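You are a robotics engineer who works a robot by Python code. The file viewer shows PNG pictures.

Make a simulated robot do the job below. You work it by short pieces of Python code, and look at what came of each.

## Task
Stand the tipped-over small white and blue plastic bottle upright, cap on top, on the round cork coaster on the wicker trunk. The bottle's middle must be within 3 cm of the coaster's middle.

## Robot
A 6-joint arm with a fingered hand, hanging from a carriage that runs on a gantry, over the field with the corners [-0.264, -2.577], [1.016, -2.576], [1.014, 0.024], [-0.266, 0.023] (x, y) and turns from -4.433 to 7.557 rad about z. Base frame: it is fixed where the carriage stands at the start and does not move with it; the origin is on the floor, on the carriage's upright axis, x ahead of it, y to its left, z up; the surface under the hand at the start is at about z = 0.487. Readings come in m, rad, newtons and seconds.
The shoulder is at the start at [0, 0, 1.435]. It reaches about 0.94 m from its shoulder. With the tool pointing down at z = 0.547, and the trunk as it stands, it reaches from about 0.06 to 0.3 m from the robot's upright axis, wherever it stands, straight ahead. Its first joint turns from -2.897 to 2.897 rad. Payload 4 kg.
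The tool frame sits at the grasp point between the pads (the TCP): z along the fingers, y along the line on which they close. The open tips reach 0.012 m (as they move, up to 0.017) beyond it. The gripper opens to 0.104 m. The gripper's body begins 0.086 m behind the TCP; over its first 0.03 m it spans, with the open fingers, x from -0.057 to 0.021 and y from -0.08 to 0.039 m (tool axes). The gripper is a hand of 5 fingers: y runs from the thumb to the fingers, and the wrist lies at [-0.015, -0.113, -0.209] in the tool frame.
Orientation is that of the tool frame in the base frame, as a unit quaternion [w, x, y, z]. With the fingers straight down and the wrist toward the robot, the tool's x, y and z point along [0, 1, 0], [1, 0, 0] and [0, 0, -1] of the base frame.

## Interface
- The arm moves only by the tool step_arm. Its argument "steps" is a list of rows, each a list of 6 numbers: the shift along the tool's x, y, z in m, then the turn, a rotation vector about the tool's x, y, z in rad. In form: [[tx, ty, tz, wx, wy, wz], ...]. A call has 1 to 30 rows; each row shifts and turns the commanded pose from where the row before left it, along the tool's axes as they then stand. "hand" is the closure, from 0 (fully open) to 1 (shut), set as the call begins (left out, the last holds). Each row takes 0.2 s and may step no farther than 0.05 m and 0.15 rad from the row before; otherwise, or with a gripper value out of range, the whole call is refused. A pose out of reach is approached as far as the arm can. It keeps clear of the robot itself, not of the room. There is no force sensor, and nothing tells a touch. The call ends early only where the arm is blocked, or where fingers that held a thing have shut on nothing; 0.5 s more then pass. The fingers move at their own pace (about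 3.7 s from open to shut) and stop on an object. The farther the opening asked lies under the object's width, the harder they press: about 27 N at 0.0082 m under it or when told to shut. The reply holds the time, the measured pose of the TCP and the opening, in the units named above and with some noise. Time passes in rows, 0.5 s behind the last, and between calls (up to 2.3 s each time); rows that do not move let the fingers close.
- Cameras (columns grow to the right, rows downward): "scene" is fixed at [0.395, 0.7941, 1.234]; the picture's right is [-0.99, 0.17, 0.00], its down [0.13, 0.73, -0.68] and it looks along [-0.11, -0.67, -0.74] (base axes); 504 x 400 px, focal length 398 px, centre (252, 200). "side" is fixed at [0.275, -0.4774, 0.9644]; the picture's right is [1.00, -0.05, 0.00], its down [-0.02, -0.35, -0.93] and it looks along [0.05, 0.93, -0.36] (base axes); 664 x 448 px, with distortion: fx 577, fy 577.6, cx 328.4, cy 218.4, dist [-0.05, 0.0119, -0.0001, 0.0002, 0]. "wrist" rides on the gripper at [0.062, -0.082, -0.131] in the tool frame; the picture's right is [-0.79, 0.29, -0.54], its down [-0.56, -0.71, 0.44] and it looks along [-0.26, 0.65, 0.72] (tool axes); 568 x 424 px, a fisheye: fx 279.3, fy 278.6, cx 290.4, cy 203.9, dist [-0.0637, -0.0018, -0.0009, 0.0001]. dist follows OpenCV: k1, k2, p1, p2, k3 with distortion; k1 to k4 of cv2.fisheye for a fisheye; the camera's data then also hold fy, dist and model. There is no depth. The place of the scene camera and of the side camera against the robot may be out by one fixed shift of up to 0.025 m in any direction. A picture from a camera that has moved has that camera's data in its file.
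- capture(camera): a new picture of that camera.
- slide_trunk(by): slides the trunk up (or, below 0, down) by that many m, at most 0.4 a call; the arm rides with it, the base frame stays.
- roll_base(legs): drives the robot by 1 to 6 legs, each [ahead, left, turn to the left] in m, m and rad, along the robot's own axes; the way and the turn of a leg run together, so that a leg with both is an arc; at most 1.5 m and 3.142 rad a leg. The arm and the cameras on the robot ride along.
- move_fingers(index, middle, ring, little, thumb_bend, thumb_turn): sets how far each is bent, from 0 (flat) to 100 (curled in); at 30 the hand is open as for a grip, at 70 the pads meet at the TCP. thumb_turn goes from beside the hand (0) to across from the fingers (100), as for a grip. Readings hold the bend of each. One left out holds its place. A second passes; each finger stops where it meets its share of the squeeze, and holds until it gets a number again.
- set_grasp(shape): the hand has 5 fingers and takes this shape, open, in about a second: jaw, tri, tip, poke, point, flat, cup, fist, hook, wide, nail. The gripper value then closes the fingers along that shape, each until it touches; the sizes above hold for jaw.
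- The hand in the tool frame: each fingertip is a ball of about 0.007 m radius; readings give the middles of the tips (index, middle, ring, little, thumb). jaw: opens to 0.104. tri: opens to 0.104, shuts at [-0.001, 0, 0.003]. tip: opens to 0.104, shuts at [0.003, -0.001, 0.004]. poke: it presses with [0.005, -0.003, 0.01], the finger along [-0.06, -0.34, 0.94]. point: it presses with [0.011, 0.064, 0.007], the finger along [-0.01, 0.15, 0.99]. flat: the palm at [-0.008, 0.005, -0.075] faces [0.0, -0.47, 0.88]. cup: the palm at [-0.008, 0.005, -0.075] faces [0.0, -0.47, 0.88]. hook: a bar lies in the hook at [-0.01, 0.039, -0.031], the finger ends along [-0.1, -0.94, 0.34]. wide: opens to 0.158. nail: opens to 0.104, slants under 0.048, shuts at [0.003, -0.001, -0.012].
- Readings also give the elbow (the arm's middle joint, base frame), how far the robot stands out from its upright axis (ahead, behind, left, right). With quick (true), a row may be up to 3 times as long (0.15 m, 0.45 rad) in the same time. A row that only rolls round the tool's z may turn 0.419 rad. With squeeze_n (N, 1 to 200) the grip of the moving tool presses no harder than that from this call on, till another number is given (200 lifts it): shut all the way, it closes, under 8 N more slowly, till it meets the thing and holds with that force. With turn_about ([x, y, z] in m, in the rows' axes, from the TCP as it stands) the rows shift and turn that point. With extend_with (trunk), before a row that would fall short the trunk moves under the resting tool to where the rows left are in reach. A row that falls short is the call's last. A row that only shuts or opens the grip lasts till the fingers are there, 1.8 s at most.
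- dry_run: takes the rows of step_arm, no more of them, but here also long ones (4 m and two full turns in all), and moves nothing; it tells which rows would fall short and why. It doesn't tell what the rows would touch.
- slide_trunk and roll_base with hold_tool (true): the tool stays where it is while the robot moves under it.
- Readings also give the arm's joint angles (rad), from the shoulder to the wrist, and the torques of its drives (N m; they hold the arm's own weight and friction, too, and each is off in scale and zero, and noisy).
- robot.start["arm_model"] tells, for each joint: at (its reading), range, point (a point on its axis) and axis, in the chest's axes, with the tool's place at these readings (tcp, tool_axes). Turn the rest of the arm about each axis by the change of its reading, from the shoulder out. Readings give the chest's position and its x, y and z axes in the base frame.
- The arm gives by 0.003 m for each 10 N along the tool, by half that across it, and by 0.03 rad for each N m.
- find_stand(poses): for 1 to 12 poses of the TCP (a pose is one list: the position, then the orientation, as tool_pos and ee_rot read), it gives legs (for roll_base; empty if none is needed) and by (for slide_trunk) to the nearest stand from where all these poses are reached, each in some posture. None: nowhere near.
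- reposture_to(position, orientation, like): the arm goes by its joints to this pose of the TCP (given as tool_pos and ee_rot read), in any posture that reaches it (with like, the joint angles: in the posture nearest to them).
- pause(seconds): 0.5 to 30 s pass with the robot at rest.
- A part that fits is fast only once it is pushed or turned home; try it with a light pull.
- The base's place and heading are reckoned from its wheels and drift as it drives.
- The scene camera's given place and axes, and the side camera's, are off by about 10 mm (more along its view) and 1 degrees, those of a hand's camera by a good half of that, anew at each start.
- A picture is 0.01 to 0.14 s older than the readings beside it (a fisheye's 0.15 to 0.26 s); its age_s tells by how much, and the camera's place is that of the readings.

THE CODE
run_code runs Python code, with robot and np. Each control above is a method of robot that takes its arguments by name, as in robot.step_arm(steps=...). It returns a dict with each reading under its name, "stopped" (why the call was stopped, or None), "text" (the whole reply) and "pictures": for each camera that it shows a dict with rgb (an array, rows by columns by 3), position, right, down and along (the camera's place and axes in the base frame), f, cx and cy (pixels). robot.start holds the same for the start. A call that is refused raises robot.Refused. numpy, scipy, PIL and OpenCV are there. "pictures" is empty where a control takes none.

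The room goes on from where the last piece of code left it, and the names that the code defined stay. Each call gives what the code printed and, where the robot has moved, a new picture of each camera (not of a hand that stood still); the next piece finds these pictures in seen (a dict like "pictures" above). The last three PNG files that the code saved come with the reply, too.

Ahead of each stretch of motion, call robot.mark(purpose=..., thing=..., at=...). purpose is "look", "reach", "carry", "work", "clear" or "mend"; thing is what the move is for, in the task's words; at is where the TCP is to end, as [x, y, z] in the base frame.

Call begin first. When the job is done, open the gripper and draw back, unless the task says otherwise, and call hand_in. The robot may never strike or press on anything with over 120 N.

Request:
begin()

```text
The code runs in /workdir/runs/start0.
time: 0.0
tool_pos: [0.3066, 0.3049, 0.8623]
ee_rot: [0.001, 0.706, 0.708, 0.0]
grip_width: 0.1038
shape: jaw
bend: [30.0, 30.0, 30.0, 30.0, 30.0, 98.0]
fingertips: [[0.0113, 0.0588, 0.003], [-0.0105, 0.0591, 0.0031], [-0.0309, 0.0587, 0.0002], [-0.0551, 0.0553, -0.0178], [0.0001, -0.0585, 0.0023]]
joint angles: [-1.21, 0.115, 0.0, 1.625, 1.435, -0.967, -0.279]
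joint torques: [-1.27, 9.13, -0.69, 5.55, -0.53, 0.88, -0.02]
elbow: [0.0288, 0.0765, 1.0663]
trunk travel left (down, up): [-0.385, 0.213]
robot x, y, heading: [0.003, 0.0009, -0.006]
stands out: [0.382, 0.094, 0.384, 0.094]
chest position: [-0.0006, -0.0012, 1.434]
chest axes: [[1.0, 0.0, 0.0], [0.0, 1.0, 0.0], [0.0, 0.0, 1.0]]
at 0 s; pictures: scene, wrist, side
```

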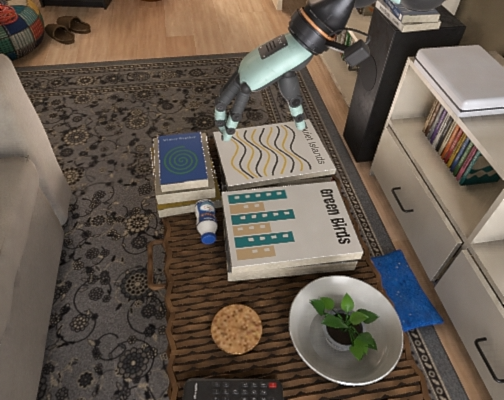

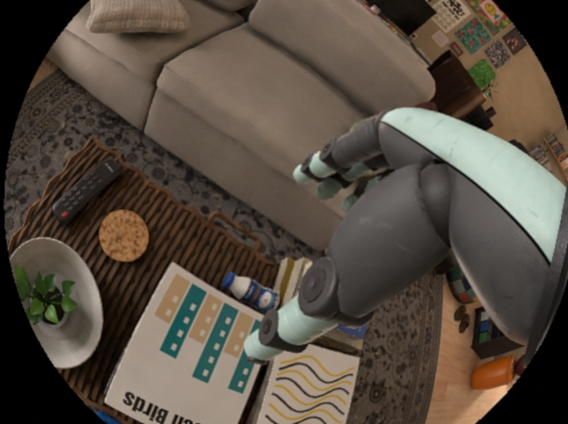

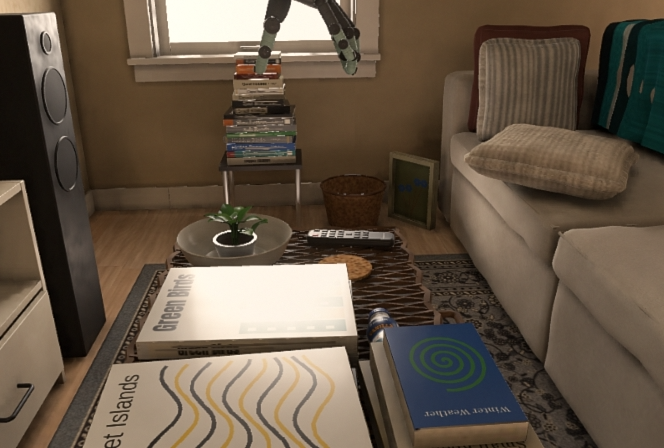

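```python
from PIL import Image
import cv2, json
s=robot.start
print(s.keys())
for k,v in s.items():
    if k not in('pictures',): print(k,v)
for c,p in s['pictures'].items():
    print(c,{k:v for k,v in p.items() if k!='rgb'})
def crop(p,box,sc,name):
    im=Image.fromarray(np.asarray(p['rgb']).astype(np.uint8)).crop(box)
    im=im.resize((im.width*sc,im.height*sc),Image.BICUBIC); im.save(name)
P=s['pictures']
crop(P['scene'],(140,160,300,370),5,'a.png')
crop(P['wrist'],(80,190,330,370),4,'b.png')
crop(P['side'],(290,220,450,380),6,'c.png')
```

```text
dict_keys(['stopped', 'text', 'time', 'tool_pos', 'ee_rot', 'grip_width', 'shape', 'bend', 'fingertips', 'joint angles', 'joint torques', 'elbow', 'trunk travel left (down, up)', 'robot x, y, heading', 'stands out', 'chest position', 'chest axes', 'pictures', 'arm_model'])
stopped None
text time: 0.0
tool_pos: [0.3066, 0.3049, 0.8623]
ee_rot: [0.001, 0.706, 0.708, 0.0]
grip_width: 0.1038
shape: jaw
bend: [30.0, 30.0, 30.0, 30.0, 30.0, 98.0]
fingertips: [[0.0113, 0.0588, 0.003], [-0.0105, 0.0591, 0.0031], [-0.0309, 0.0587, 0.0002], [-0.0551, 0.0553, -0.0178], [0.0001, -0.0585, 0.0023]]
joint angles: [-1.21, 0.115, 0.0, 1.625, 1.435, -0.967, -0.279]
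joint torques: [-1.27, 9.13, -0.69, 5.55, -0.53, 0.88, -0.02]
elbow: [0.0288, 0.0765, 1.0663]
trunk travel left (down, up): [-0.385, 0.213]
robot x, y, heading: [0.003, 0.0009, -0.006]
stands out: [0.382, 0.094, 0.384, 0.094]
chest position: [-0.0006, -0.0012, 1.434]
chest axes: [[1.0, 0.0, 0.0], [0.0, 1.0, 0.0], [0.0, 0.0, 1.0]]
time 0.0
tool_pos [0.3066, 0.3049, 0.8623]
ee_rot [0.001, 0.706, 0.708, 0.0]
grip_width 0.1038
shape jaw
bend [30.0, 30.0, 30.0, 30.0, 30.0, 98.0]
fingertips [[0.0113, 0.0588, 0.003], [-0.0105, 0.0591, 0.0031], [-0.0309, 0.0587, 0.0002], [-0.0551, 0.0553, -0.0178], [0.0001, -0.0585, 0.0023]]
joint angles [-1.21, 0.115, 0.0, 1.625, 1.435, -0.967, -0.279]
joint torques [-1.27, 9.13, -0.69, 5.55, -0.53, 0.88, -0.02]
elbow [0.0288, 0.0765, 1.0663]
trunk travel left (down, up) [-0.385, 0.213]
robot x, y, heading [0.003, 0.0009, -0.006]
stands out [0.382, 0.094, 0.384, 0.094]
chest position [-0.0006, -0.0012, 1.434]
chest axes [[1.0, 0.0, 0.0], [0.0, 1.0, 0.0], [0.0, 0.0, 1.0]]
arm_model {'at': [-1.20882, 0.11432, 0.0, 1.6242, 1.43518, -0.96674, -0.27838], 'range': [[-2.86234, 2.86234], [-1.15192, 2.16421], [0.0, 0.0], [0.03491, 2.56563], [-1.46608, 1.46608], [-2.00713, 2.00713], [-3.00197, 3.00197]], 'point': [[0.0, 0.0, 0.1028], [0.0, 0.0, 0.0], [0.0046, 0.012, -0.112], [0.0284, 0.075, -0.3691], [0.1165, 0.3076, -0.3651], [0.1926, 0.2899, -0.3633], [0.2347, 0.2899, -0.4192]], 'axis': [[0.0, 0.0, -1.0], [0.9352, -0.3542, 0.0], [0.0, 0.0, 0.0], [0.9352, -0.3542, 0.0], [0.0591, 0.1562, -0.986], [-0.2195, -0.9615, -0.1655], [0.6019, 0.0, -0.7986]], 'slides': [False, False, False, False, False, False, False], 'tcp': [0.3061, 0.3049, -0.5725], 'tool_axes': [[0.0001, 1.0, 0.0001], [1.0, -0.0001, 0.0001], [0.0001, 0.0001, -1.0]]}
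scene {'position': array([0.395 , 0.7941, 1.234 ]), 'right': array([-0.9855,  0.1698,  0.    ]), 'down': array([ 0.1251,  0.7258, -0.6764]), 'along': array([-0.1149, -0.6666, -0.7365]), 'f': 398.4, 'cx': 252.0, 'cy': 200.0, 'age_s': 0.1}
wrist {'position': array([0.2237, 0.3655, 0.9923]), 'right': array([ 0.2887, -0.7883,  0.5433]), 'down': array([-0.7061, -0.5586, -0.4352]), 'along': array([ 0.6465, -0.258 , -0.718 ]), 'f': 279.3, 'cx': 290.4, 'cy': 203.9, 'fy': 278.6, 'dist': array([-0.0637, -0.0018, -0.0009,  0.0001]), 'model': 'fisheye', 'age_s': 0.239}
side {'position': array([ 0.275 , -0.4774,  0.9644]), 'right': array([ 0.9986, -0.052 ,  0.    ]), 'down': array([-0.0185, -0.3547, -0.9348]), 'along': array([ 0.0486,  0.9335, -0.3552]), 'f': 577.0, 'cx': 328.4, 'cy': 218.4, 'fy': 577.6, 'dist': array([-0.05  ,  0.0119, -0.0001,  0.0002,  0.    ]), 'model': 'radial', 'age_s': 0.097}
at 0 s; pictures: a.png, b.png, c.png
```

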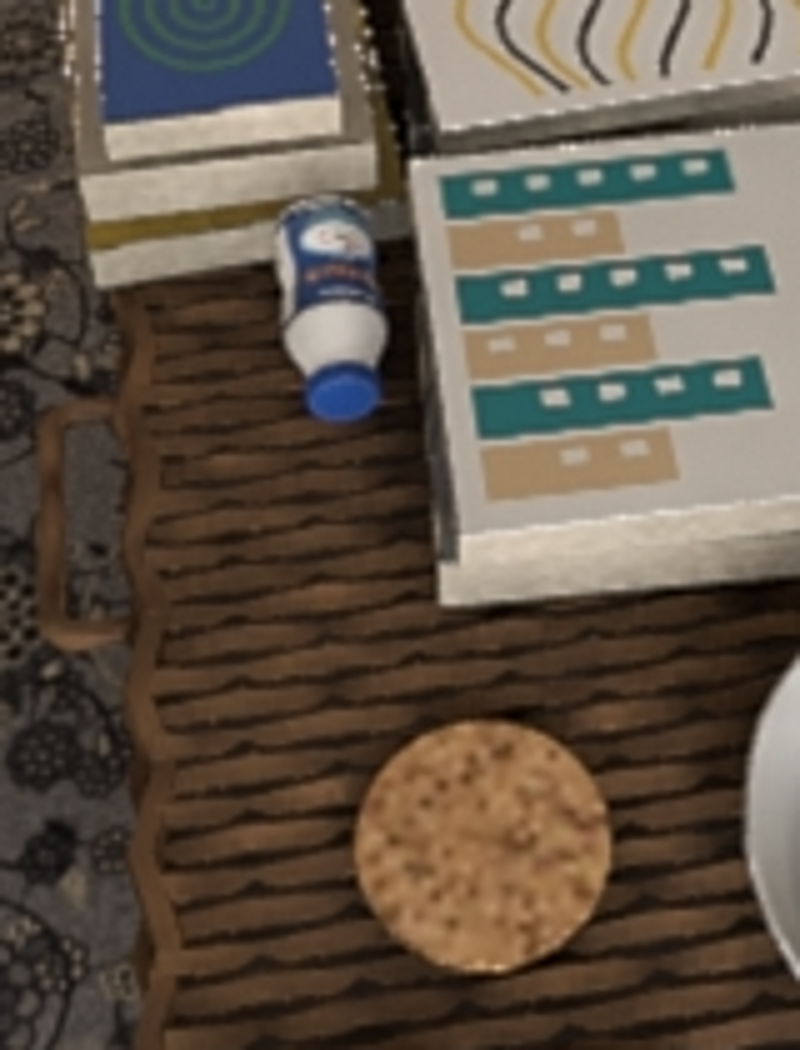

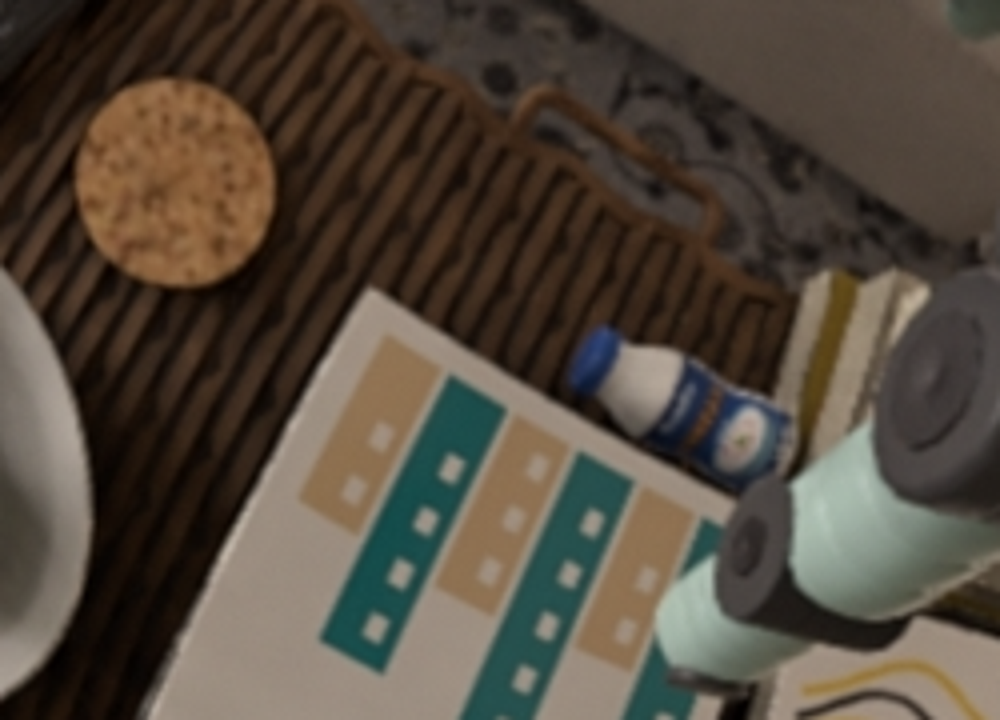

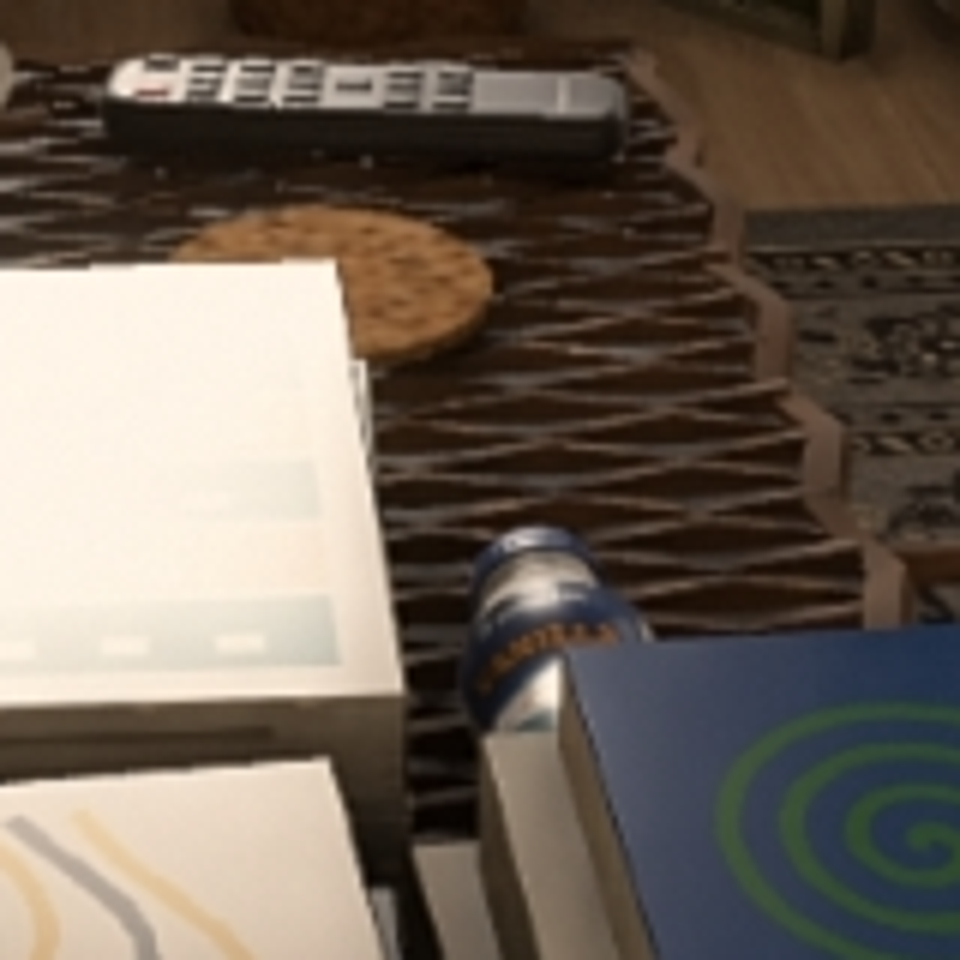

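```python
from scipy.spatial.transform import Rotation as Rot
from scipy.optimize import least_squares
def ray(p,u,v):
    fx=p['f']; fy=p.get('fy',fx)
    K=np.array([[fx,0,p['cx']],[0,fy,p['cy']],[0,0,1.]])
    pt=np.array([[[u,v]]],float)
    m=p.get('model')
    if m=='fisheye': x,y=cv2.fisheye.undistortPoints(pt,K,np.array(p['dist'],float))[0,0]
    elif m=='radial': x,y=cv2.undistortPoints(pt,K,np.array(p['dist'],float))[0,0]
    else: x,y=(u-p['cx'])/fx,(v-p['cy'])/fy
    d=np.array(p['right'])*x+np.array(p['down'])*y+np.array(p['along'])
    return np.array(p['position'],float),d/np.linalg.norm(d)
def proj(p,X):
    X=np.atleast_2d(np.array(X,float))-np.array(p['position'])
    C=np.stack([X@np.array(p['right']),X@np.array(p['down']),X@np.array(p['along'])],1)
    fx=p['f']; fy=p.get('fy',fx); m=p.get('model')
    if m=='fisheye':
        r=np.hypot(C[:,0],C[:,1]); th=np.arctan2(r,C[:,2]); k=p['dist']
        td=th*(1+k[0]*th**2+k[1]*th**4+k[2]*th**6+k[3]*th**8)
        x=C[:,0]/r*td; y=C[:,1]/r*td
    else:
        x=C[:,0]/C[:,2]; y=C[:,1]/C[:,2]
        if m=='radial':
            k=p['dist']; r2=x*x+y*y; g=1+k[0]*r2+k[1]*r2*r2+k[4]*r2**3
            x,y=x*g+2*k[2]*x*y+k[3]*(r2+2*x*x), y*g+k[2]*(r2+2*y*y)+2*k[3]*x*y
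    return np.stack([fx*x+p['cx'],fy*y+p['cy']],1)
def tri(obs):
    A=np.zeros((3,3));b=np.zeros(3)
    R=[ray(*o) for o in obs]
    for o,d in R:
        M=np.eye(3)-np.outer(d,d);A+=M;b+=M@o
    X=np.linalg.solve(A,b)
    return X,[round(float(np.linalg.norm(np.cross(X-o,d))),4) for o,d in R]
def onz(p,u,v,z):
    o,d=ray(p,u,v); return o+d*(z-o[2])/d[2]
np.set_printoptions(precision=4,suppress=True)
S=lambda x,y:(P['scene'],140+x/5-.5,160+y/5-.5)
W=lambda x,y:(P['wrist'],80+x/4-.5,190+y/4-.5)
D=lambda x,y:(P['side'],290+x/6-.5,220+y/6-.5)
pts={'coaster':[S(483,845),W(176,183),D(328,283)],
'GBcorner_far':[S(457,535),W(371,288),D(335,260)],
'GBcorner_near':[S(411,160),D(403,693)],
'capend':[S(343,398),W(585,357)],
'blueTL':[S(338,97),D(565,652)],
'label':[S(334,238),W(738,440)]}
for k,o in pts.items():
    print(k,*tri(o))
    if len(o)==3:
        for a,b in((0,1),(0,2),(1,2)): print('   ',a,b,*tri([o[a],o[b]]))
crop(P['scene'],(0,0,504,400),2,'a.png')
crop(P['wrist'],(0,0,568,424),2,'b.png')
crop(P['side'],(0,0,664,448),2,'c.png')
```

```text
coaster [0.3626 0.4606 0.5135] [0.006, 0.0052, 0.0103]
    0 1 [0.3687 0.4597 0.5079] [0.0005, 0.0005]
    0 2 [0.3605 0.4628 0.5126] [0.008, 0.008]
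    1 2 [0.3587 0.4566 0.5182] [0.0071, 0.0071]
GBcorner_far [0.3567 0.3595 0.5701] [0.0057, 0.0057, 0.0109]
    0 1 [0.3627 0.3586 0.5675] [0.0007, 0.0007]
    0 2 [0.3541 0.3604 0.5685] [0.0082, 0.0082]
    1 2 [0.3532 0.3579 0.5728] [0.008, 0.008]
GBcorner_near [0.3497 0.1516 0.5657] [0.0059, 0.0059]
capend [0.4001 0.2605 0.5362] [0.0002, 0.0002]
blueTL [0.3798 0.1287 0.5891] [0.0056, 0.0056]
label [0.3946 0.1858 0.5563] [0.0011, 0.0011]
at 0 s; pictures: a.png, b.png, c.png
```

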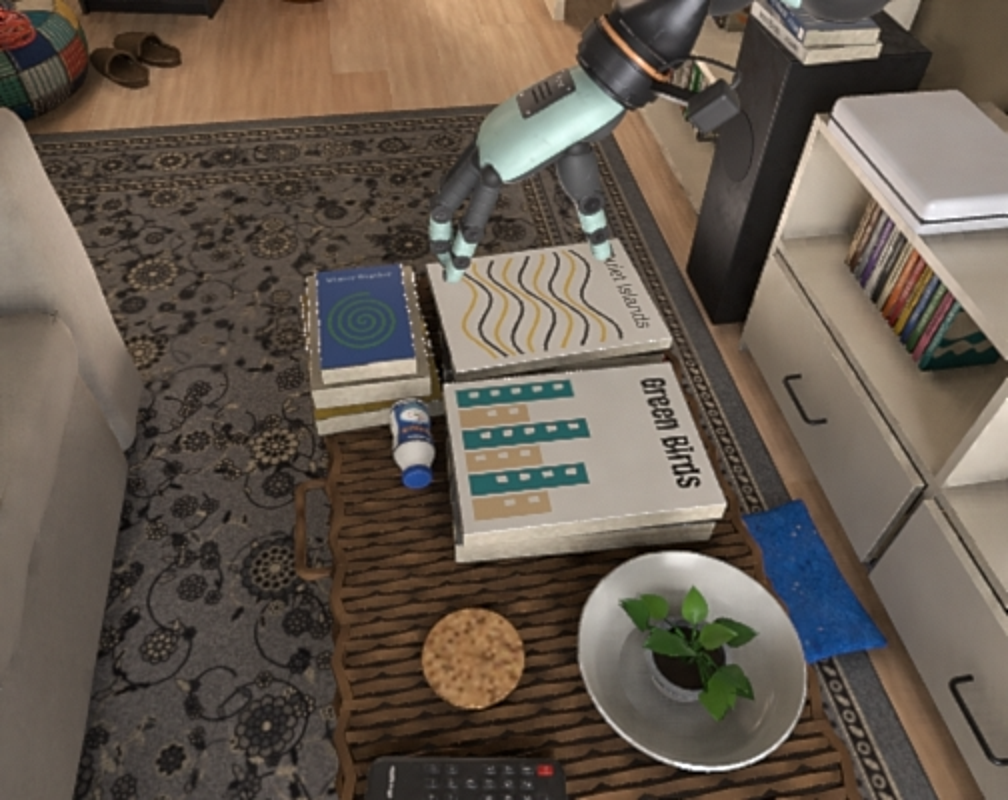

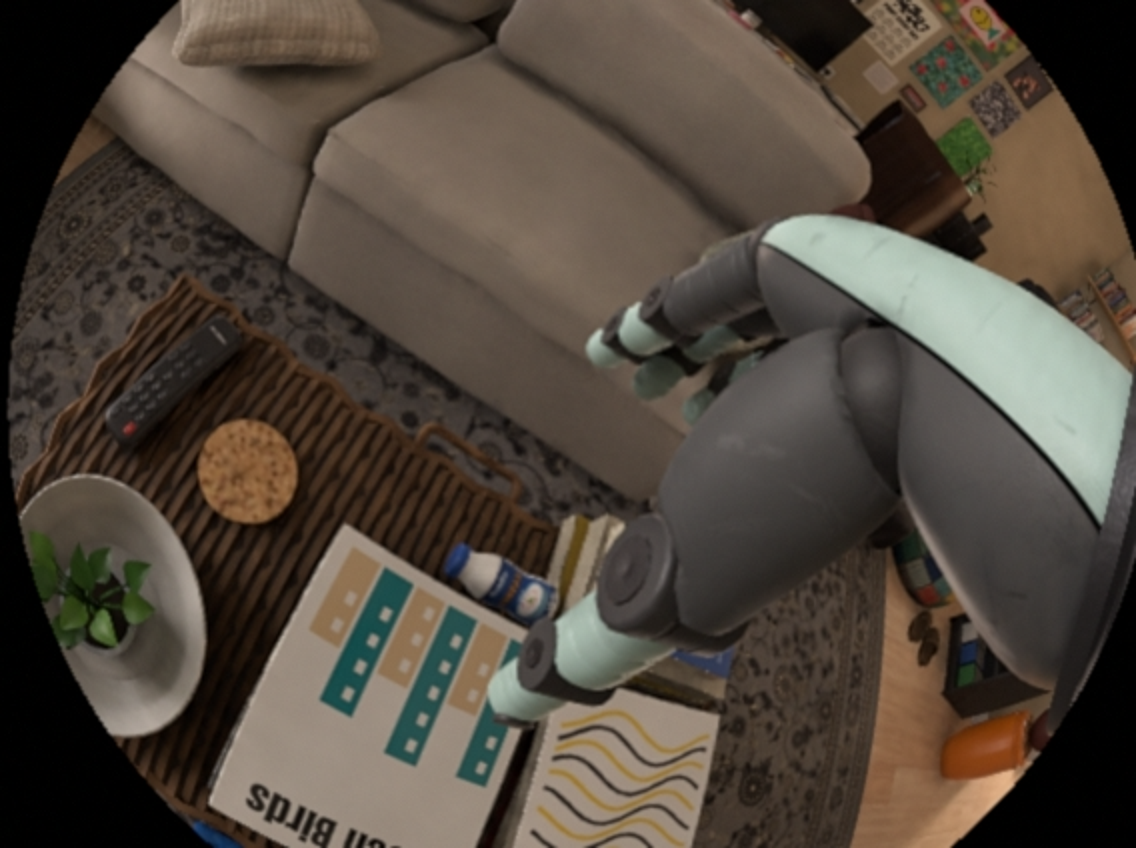

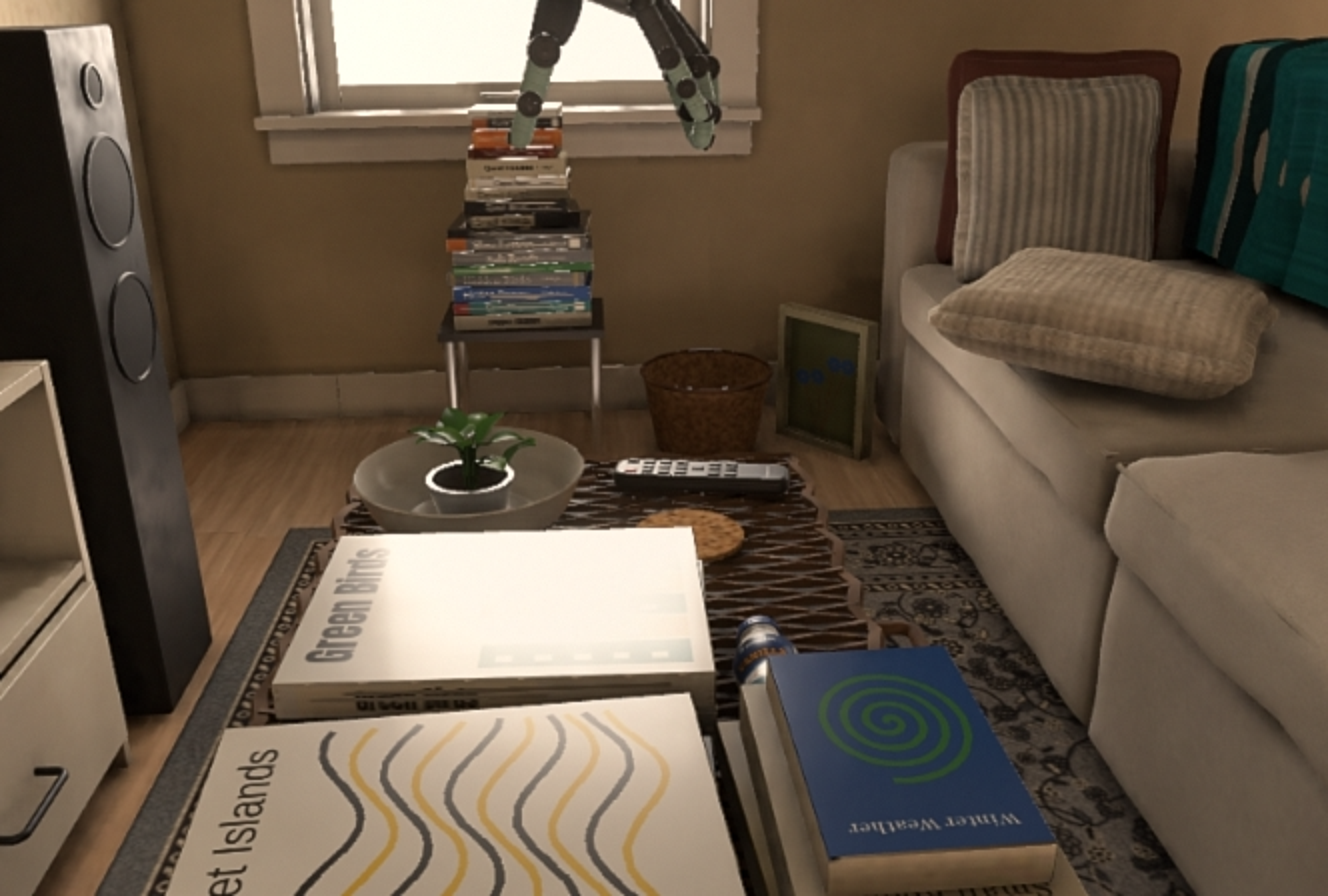

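```python
def avgcap(cam,n=4):
    L=[]
    for i in range(n):
        r=robot.capture(camera=cam); L.append(r['pictures'][cam])
    p=dict(L[-1]); p['rgb']=np.mean([np.asarray(q['rgb'],float) for q in L],0)
    for k in('position','right','down','along'): p[k]=np.mean([q[k] for q in L],0)
    return p,r
A0={}
for c in('scene','side','wrist'): A0[c],r=avgcap(c)
print(r['text'])
from PIL import ImageDraw
def zoom(p,box,sc,name,marks=(),gain=1.0,gamma=1.0,lines=(),step=10):
    a=np.clip(255*(np.asarray(p['rgb'],float)*gain/255)**gamma,0,255).astype(np.uint8)
    im=Image.fromarray(a).crop(box); im=im.resize((im.width*sc,im.height*sc),Image.LANCZOS)
    d=ImageDraw.Draw(im)
    T=lambda u,v:((u+.5-box[0])*sc,(v+.5-box[1])*sc)
    for u,v in marks:
        x,y=T(u,v); d.line([x-5,y,x+5,y],fill=(255,0,0)); d.line([x,y-5,x,y+5],fill=(255,0,0))
    for L in lines: d.line([T(*q) for q in L],fill=(0,255,0))
    im.save(name)
def TR(r):
    q=r['ee_rot']; return np.array(r['tool_pos']),Rot.from_quat([q[1],q[2],q[3],q[0]]).as_matrix()
p0,R0=TR(s)
tips0=p0+np.array(s['fingertips'])@R0.T
zoom(A0['scene'],(200,60,330,160),8,'a.png',proj(A0['scene'],tips0))
zoom(A0['side'],(240,0,380,100),8,'b.png',proj(A0['side'],tips0))
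zoom(A0['wrist'],(220,130,400,380),4,'c.png',proj(A0['wrist'],tips0))
```

```text
taken
at 0 s; pictures: a.png, b.png, c.png
```

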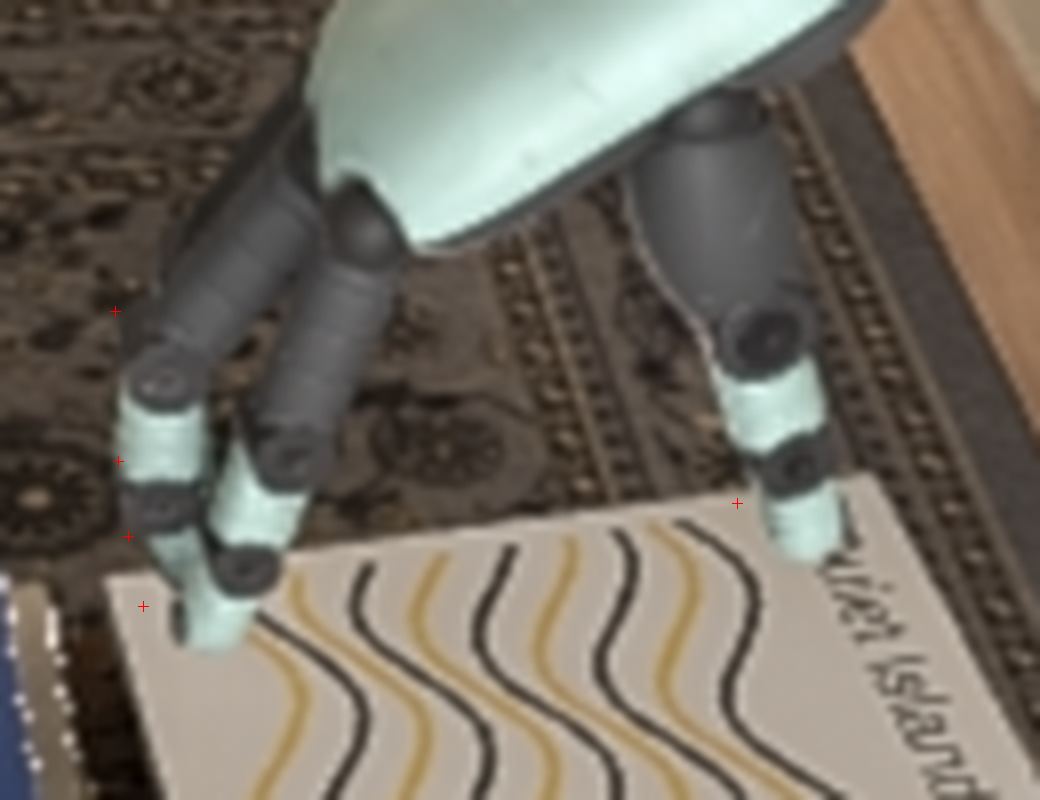

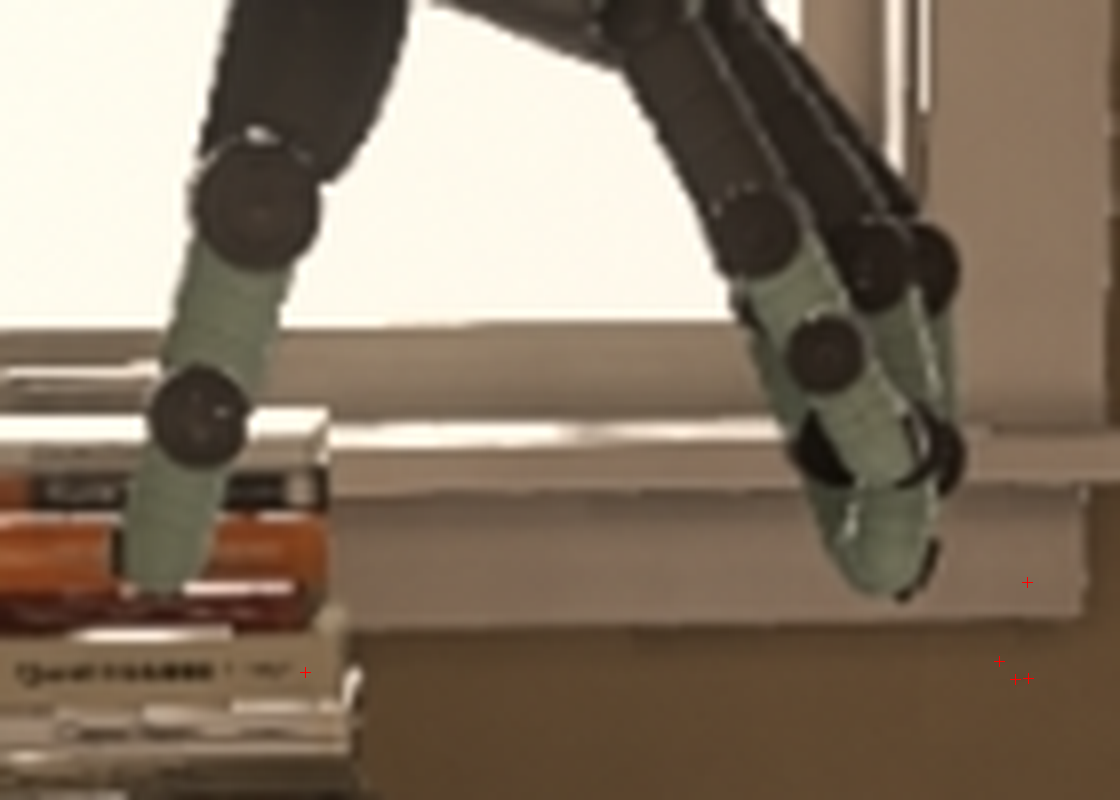

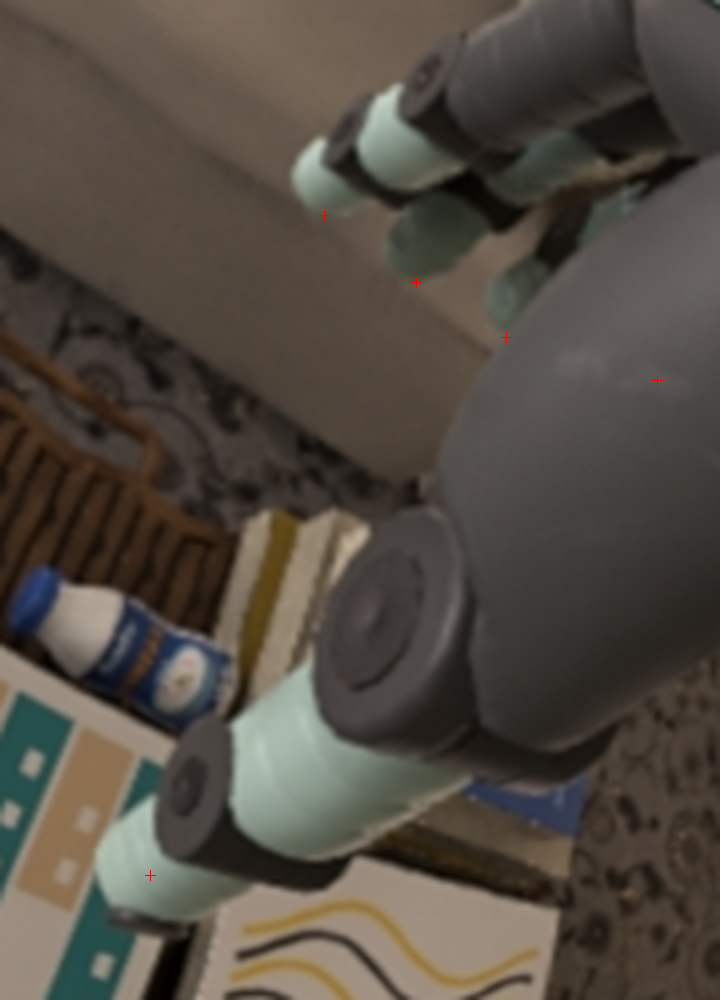

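```python
zoom(A0['scene'],(140,110,380,290),6,'a.png',gamma=.8)
zoom(A0['side'],(120,200,540,448),4,'b.png')
zoom(A0['wrist'],(90,240,380,424),5,'c.png',gamma=.7)
```

```text
at 0 s; pictures: a.png, b.png, c.png
```

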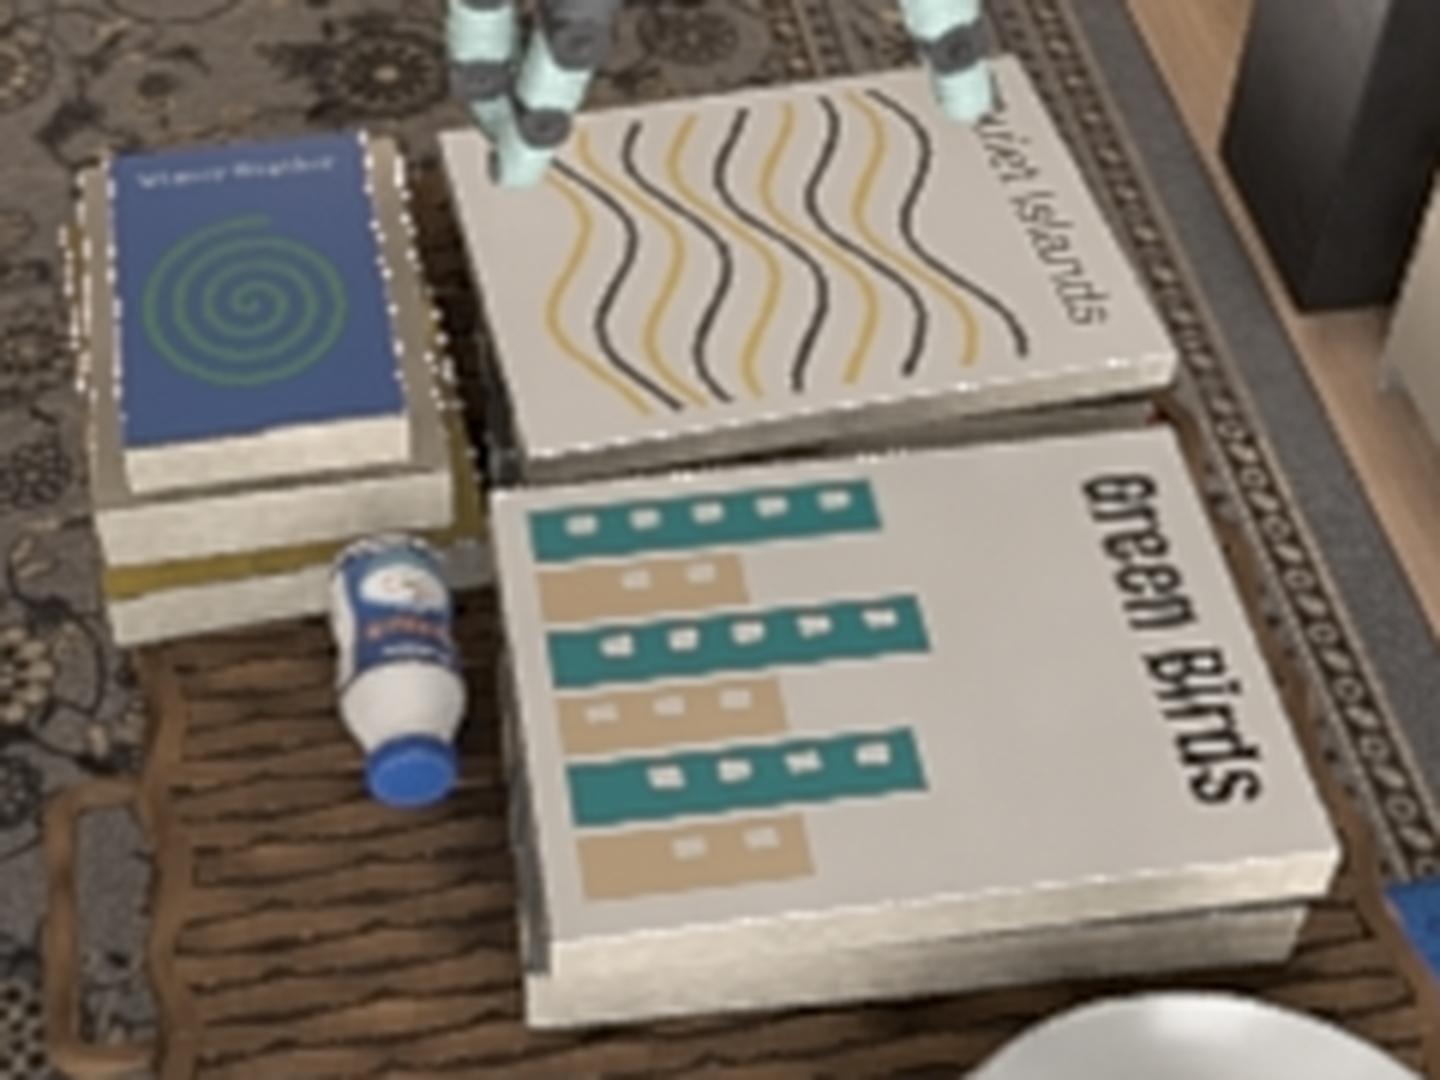

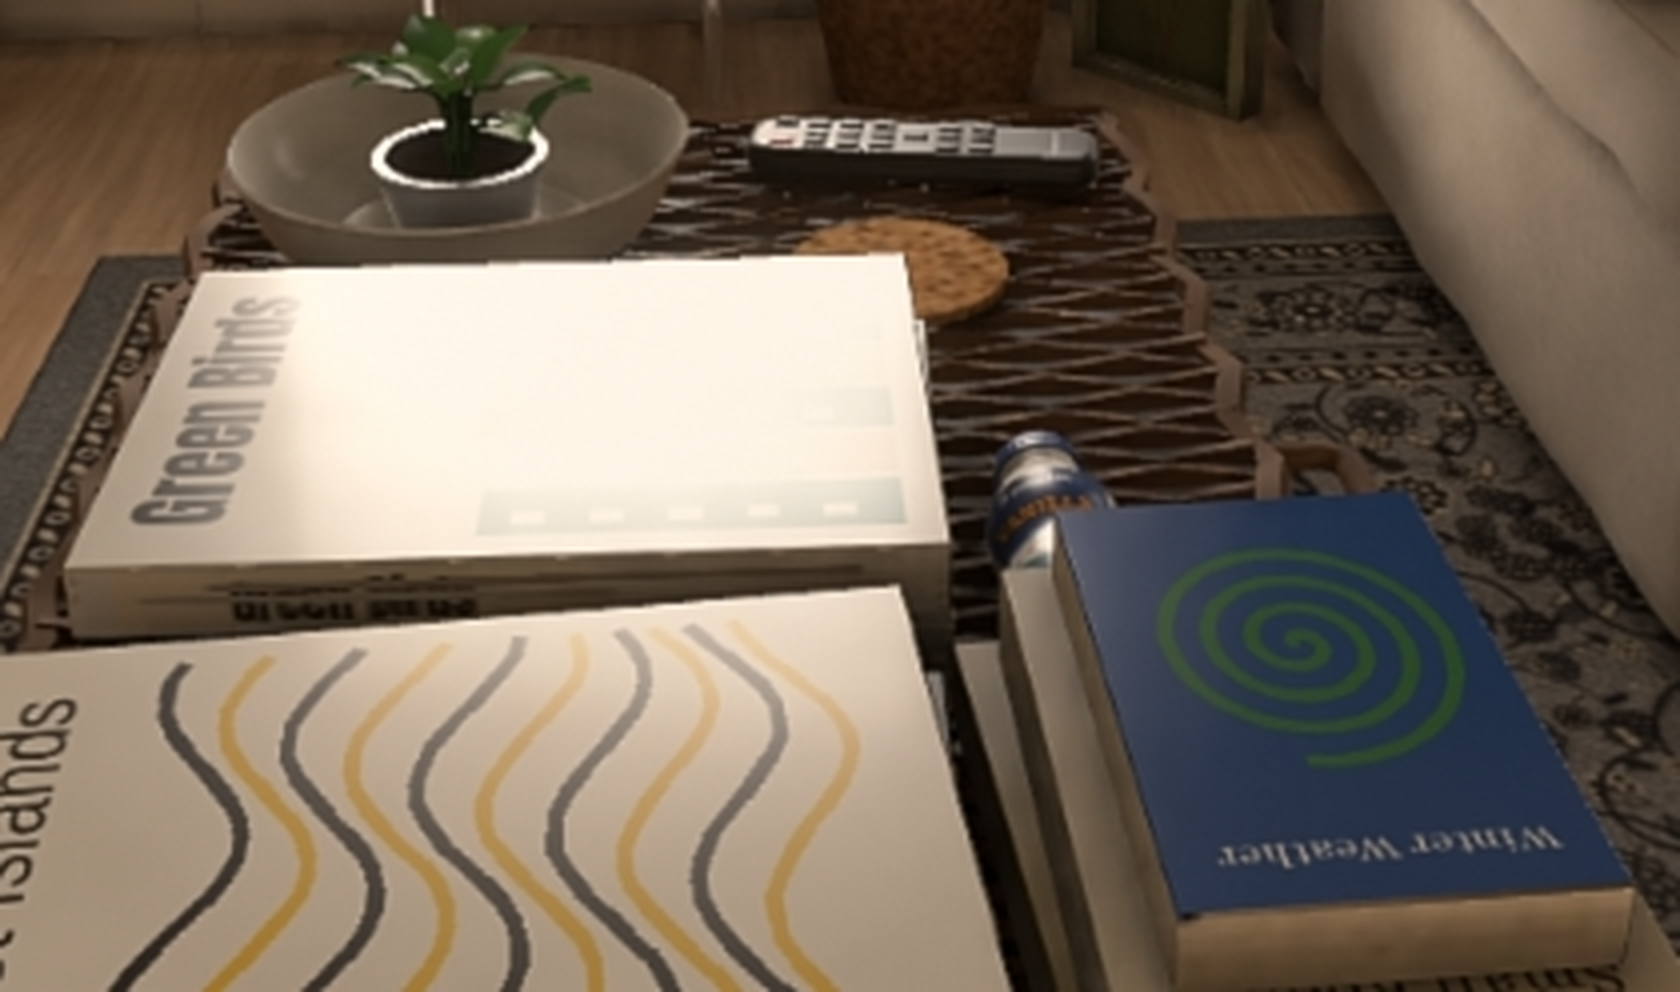

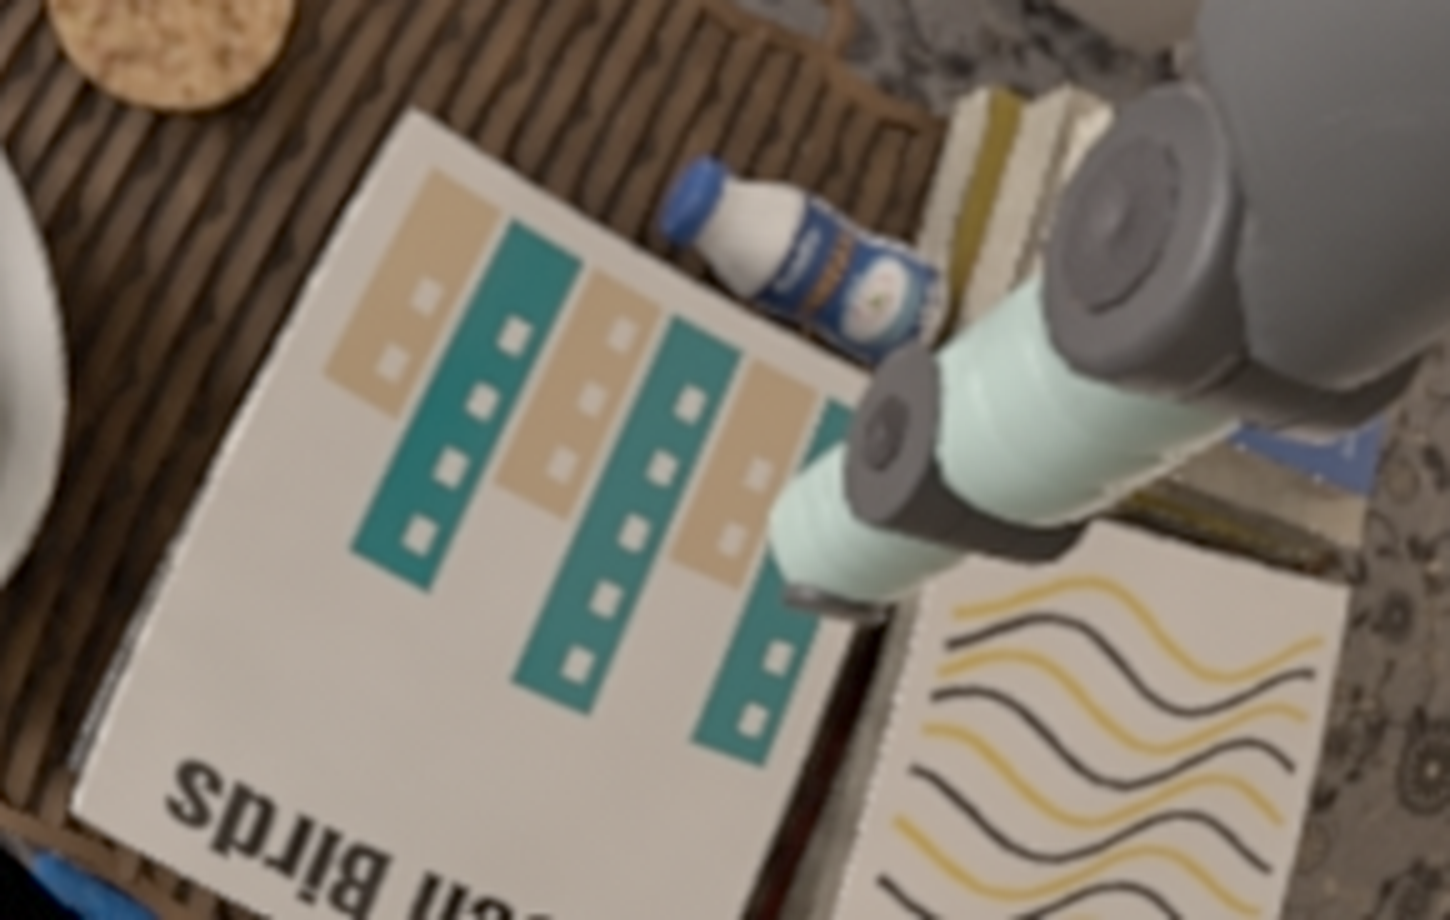

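```python
zoom(A0['scene'],(170,290,310,400),8,'a.png',gamma=.8)
zoom(A0['scene'],(175,185,245,255),14,'b.png',gamma=.7)
zoom(A0['wrist'],(40,140,300,330),5,'c.png',gamma=.7)
```

```text
at 0 s; pictures: a.png, b.png, c.png
```

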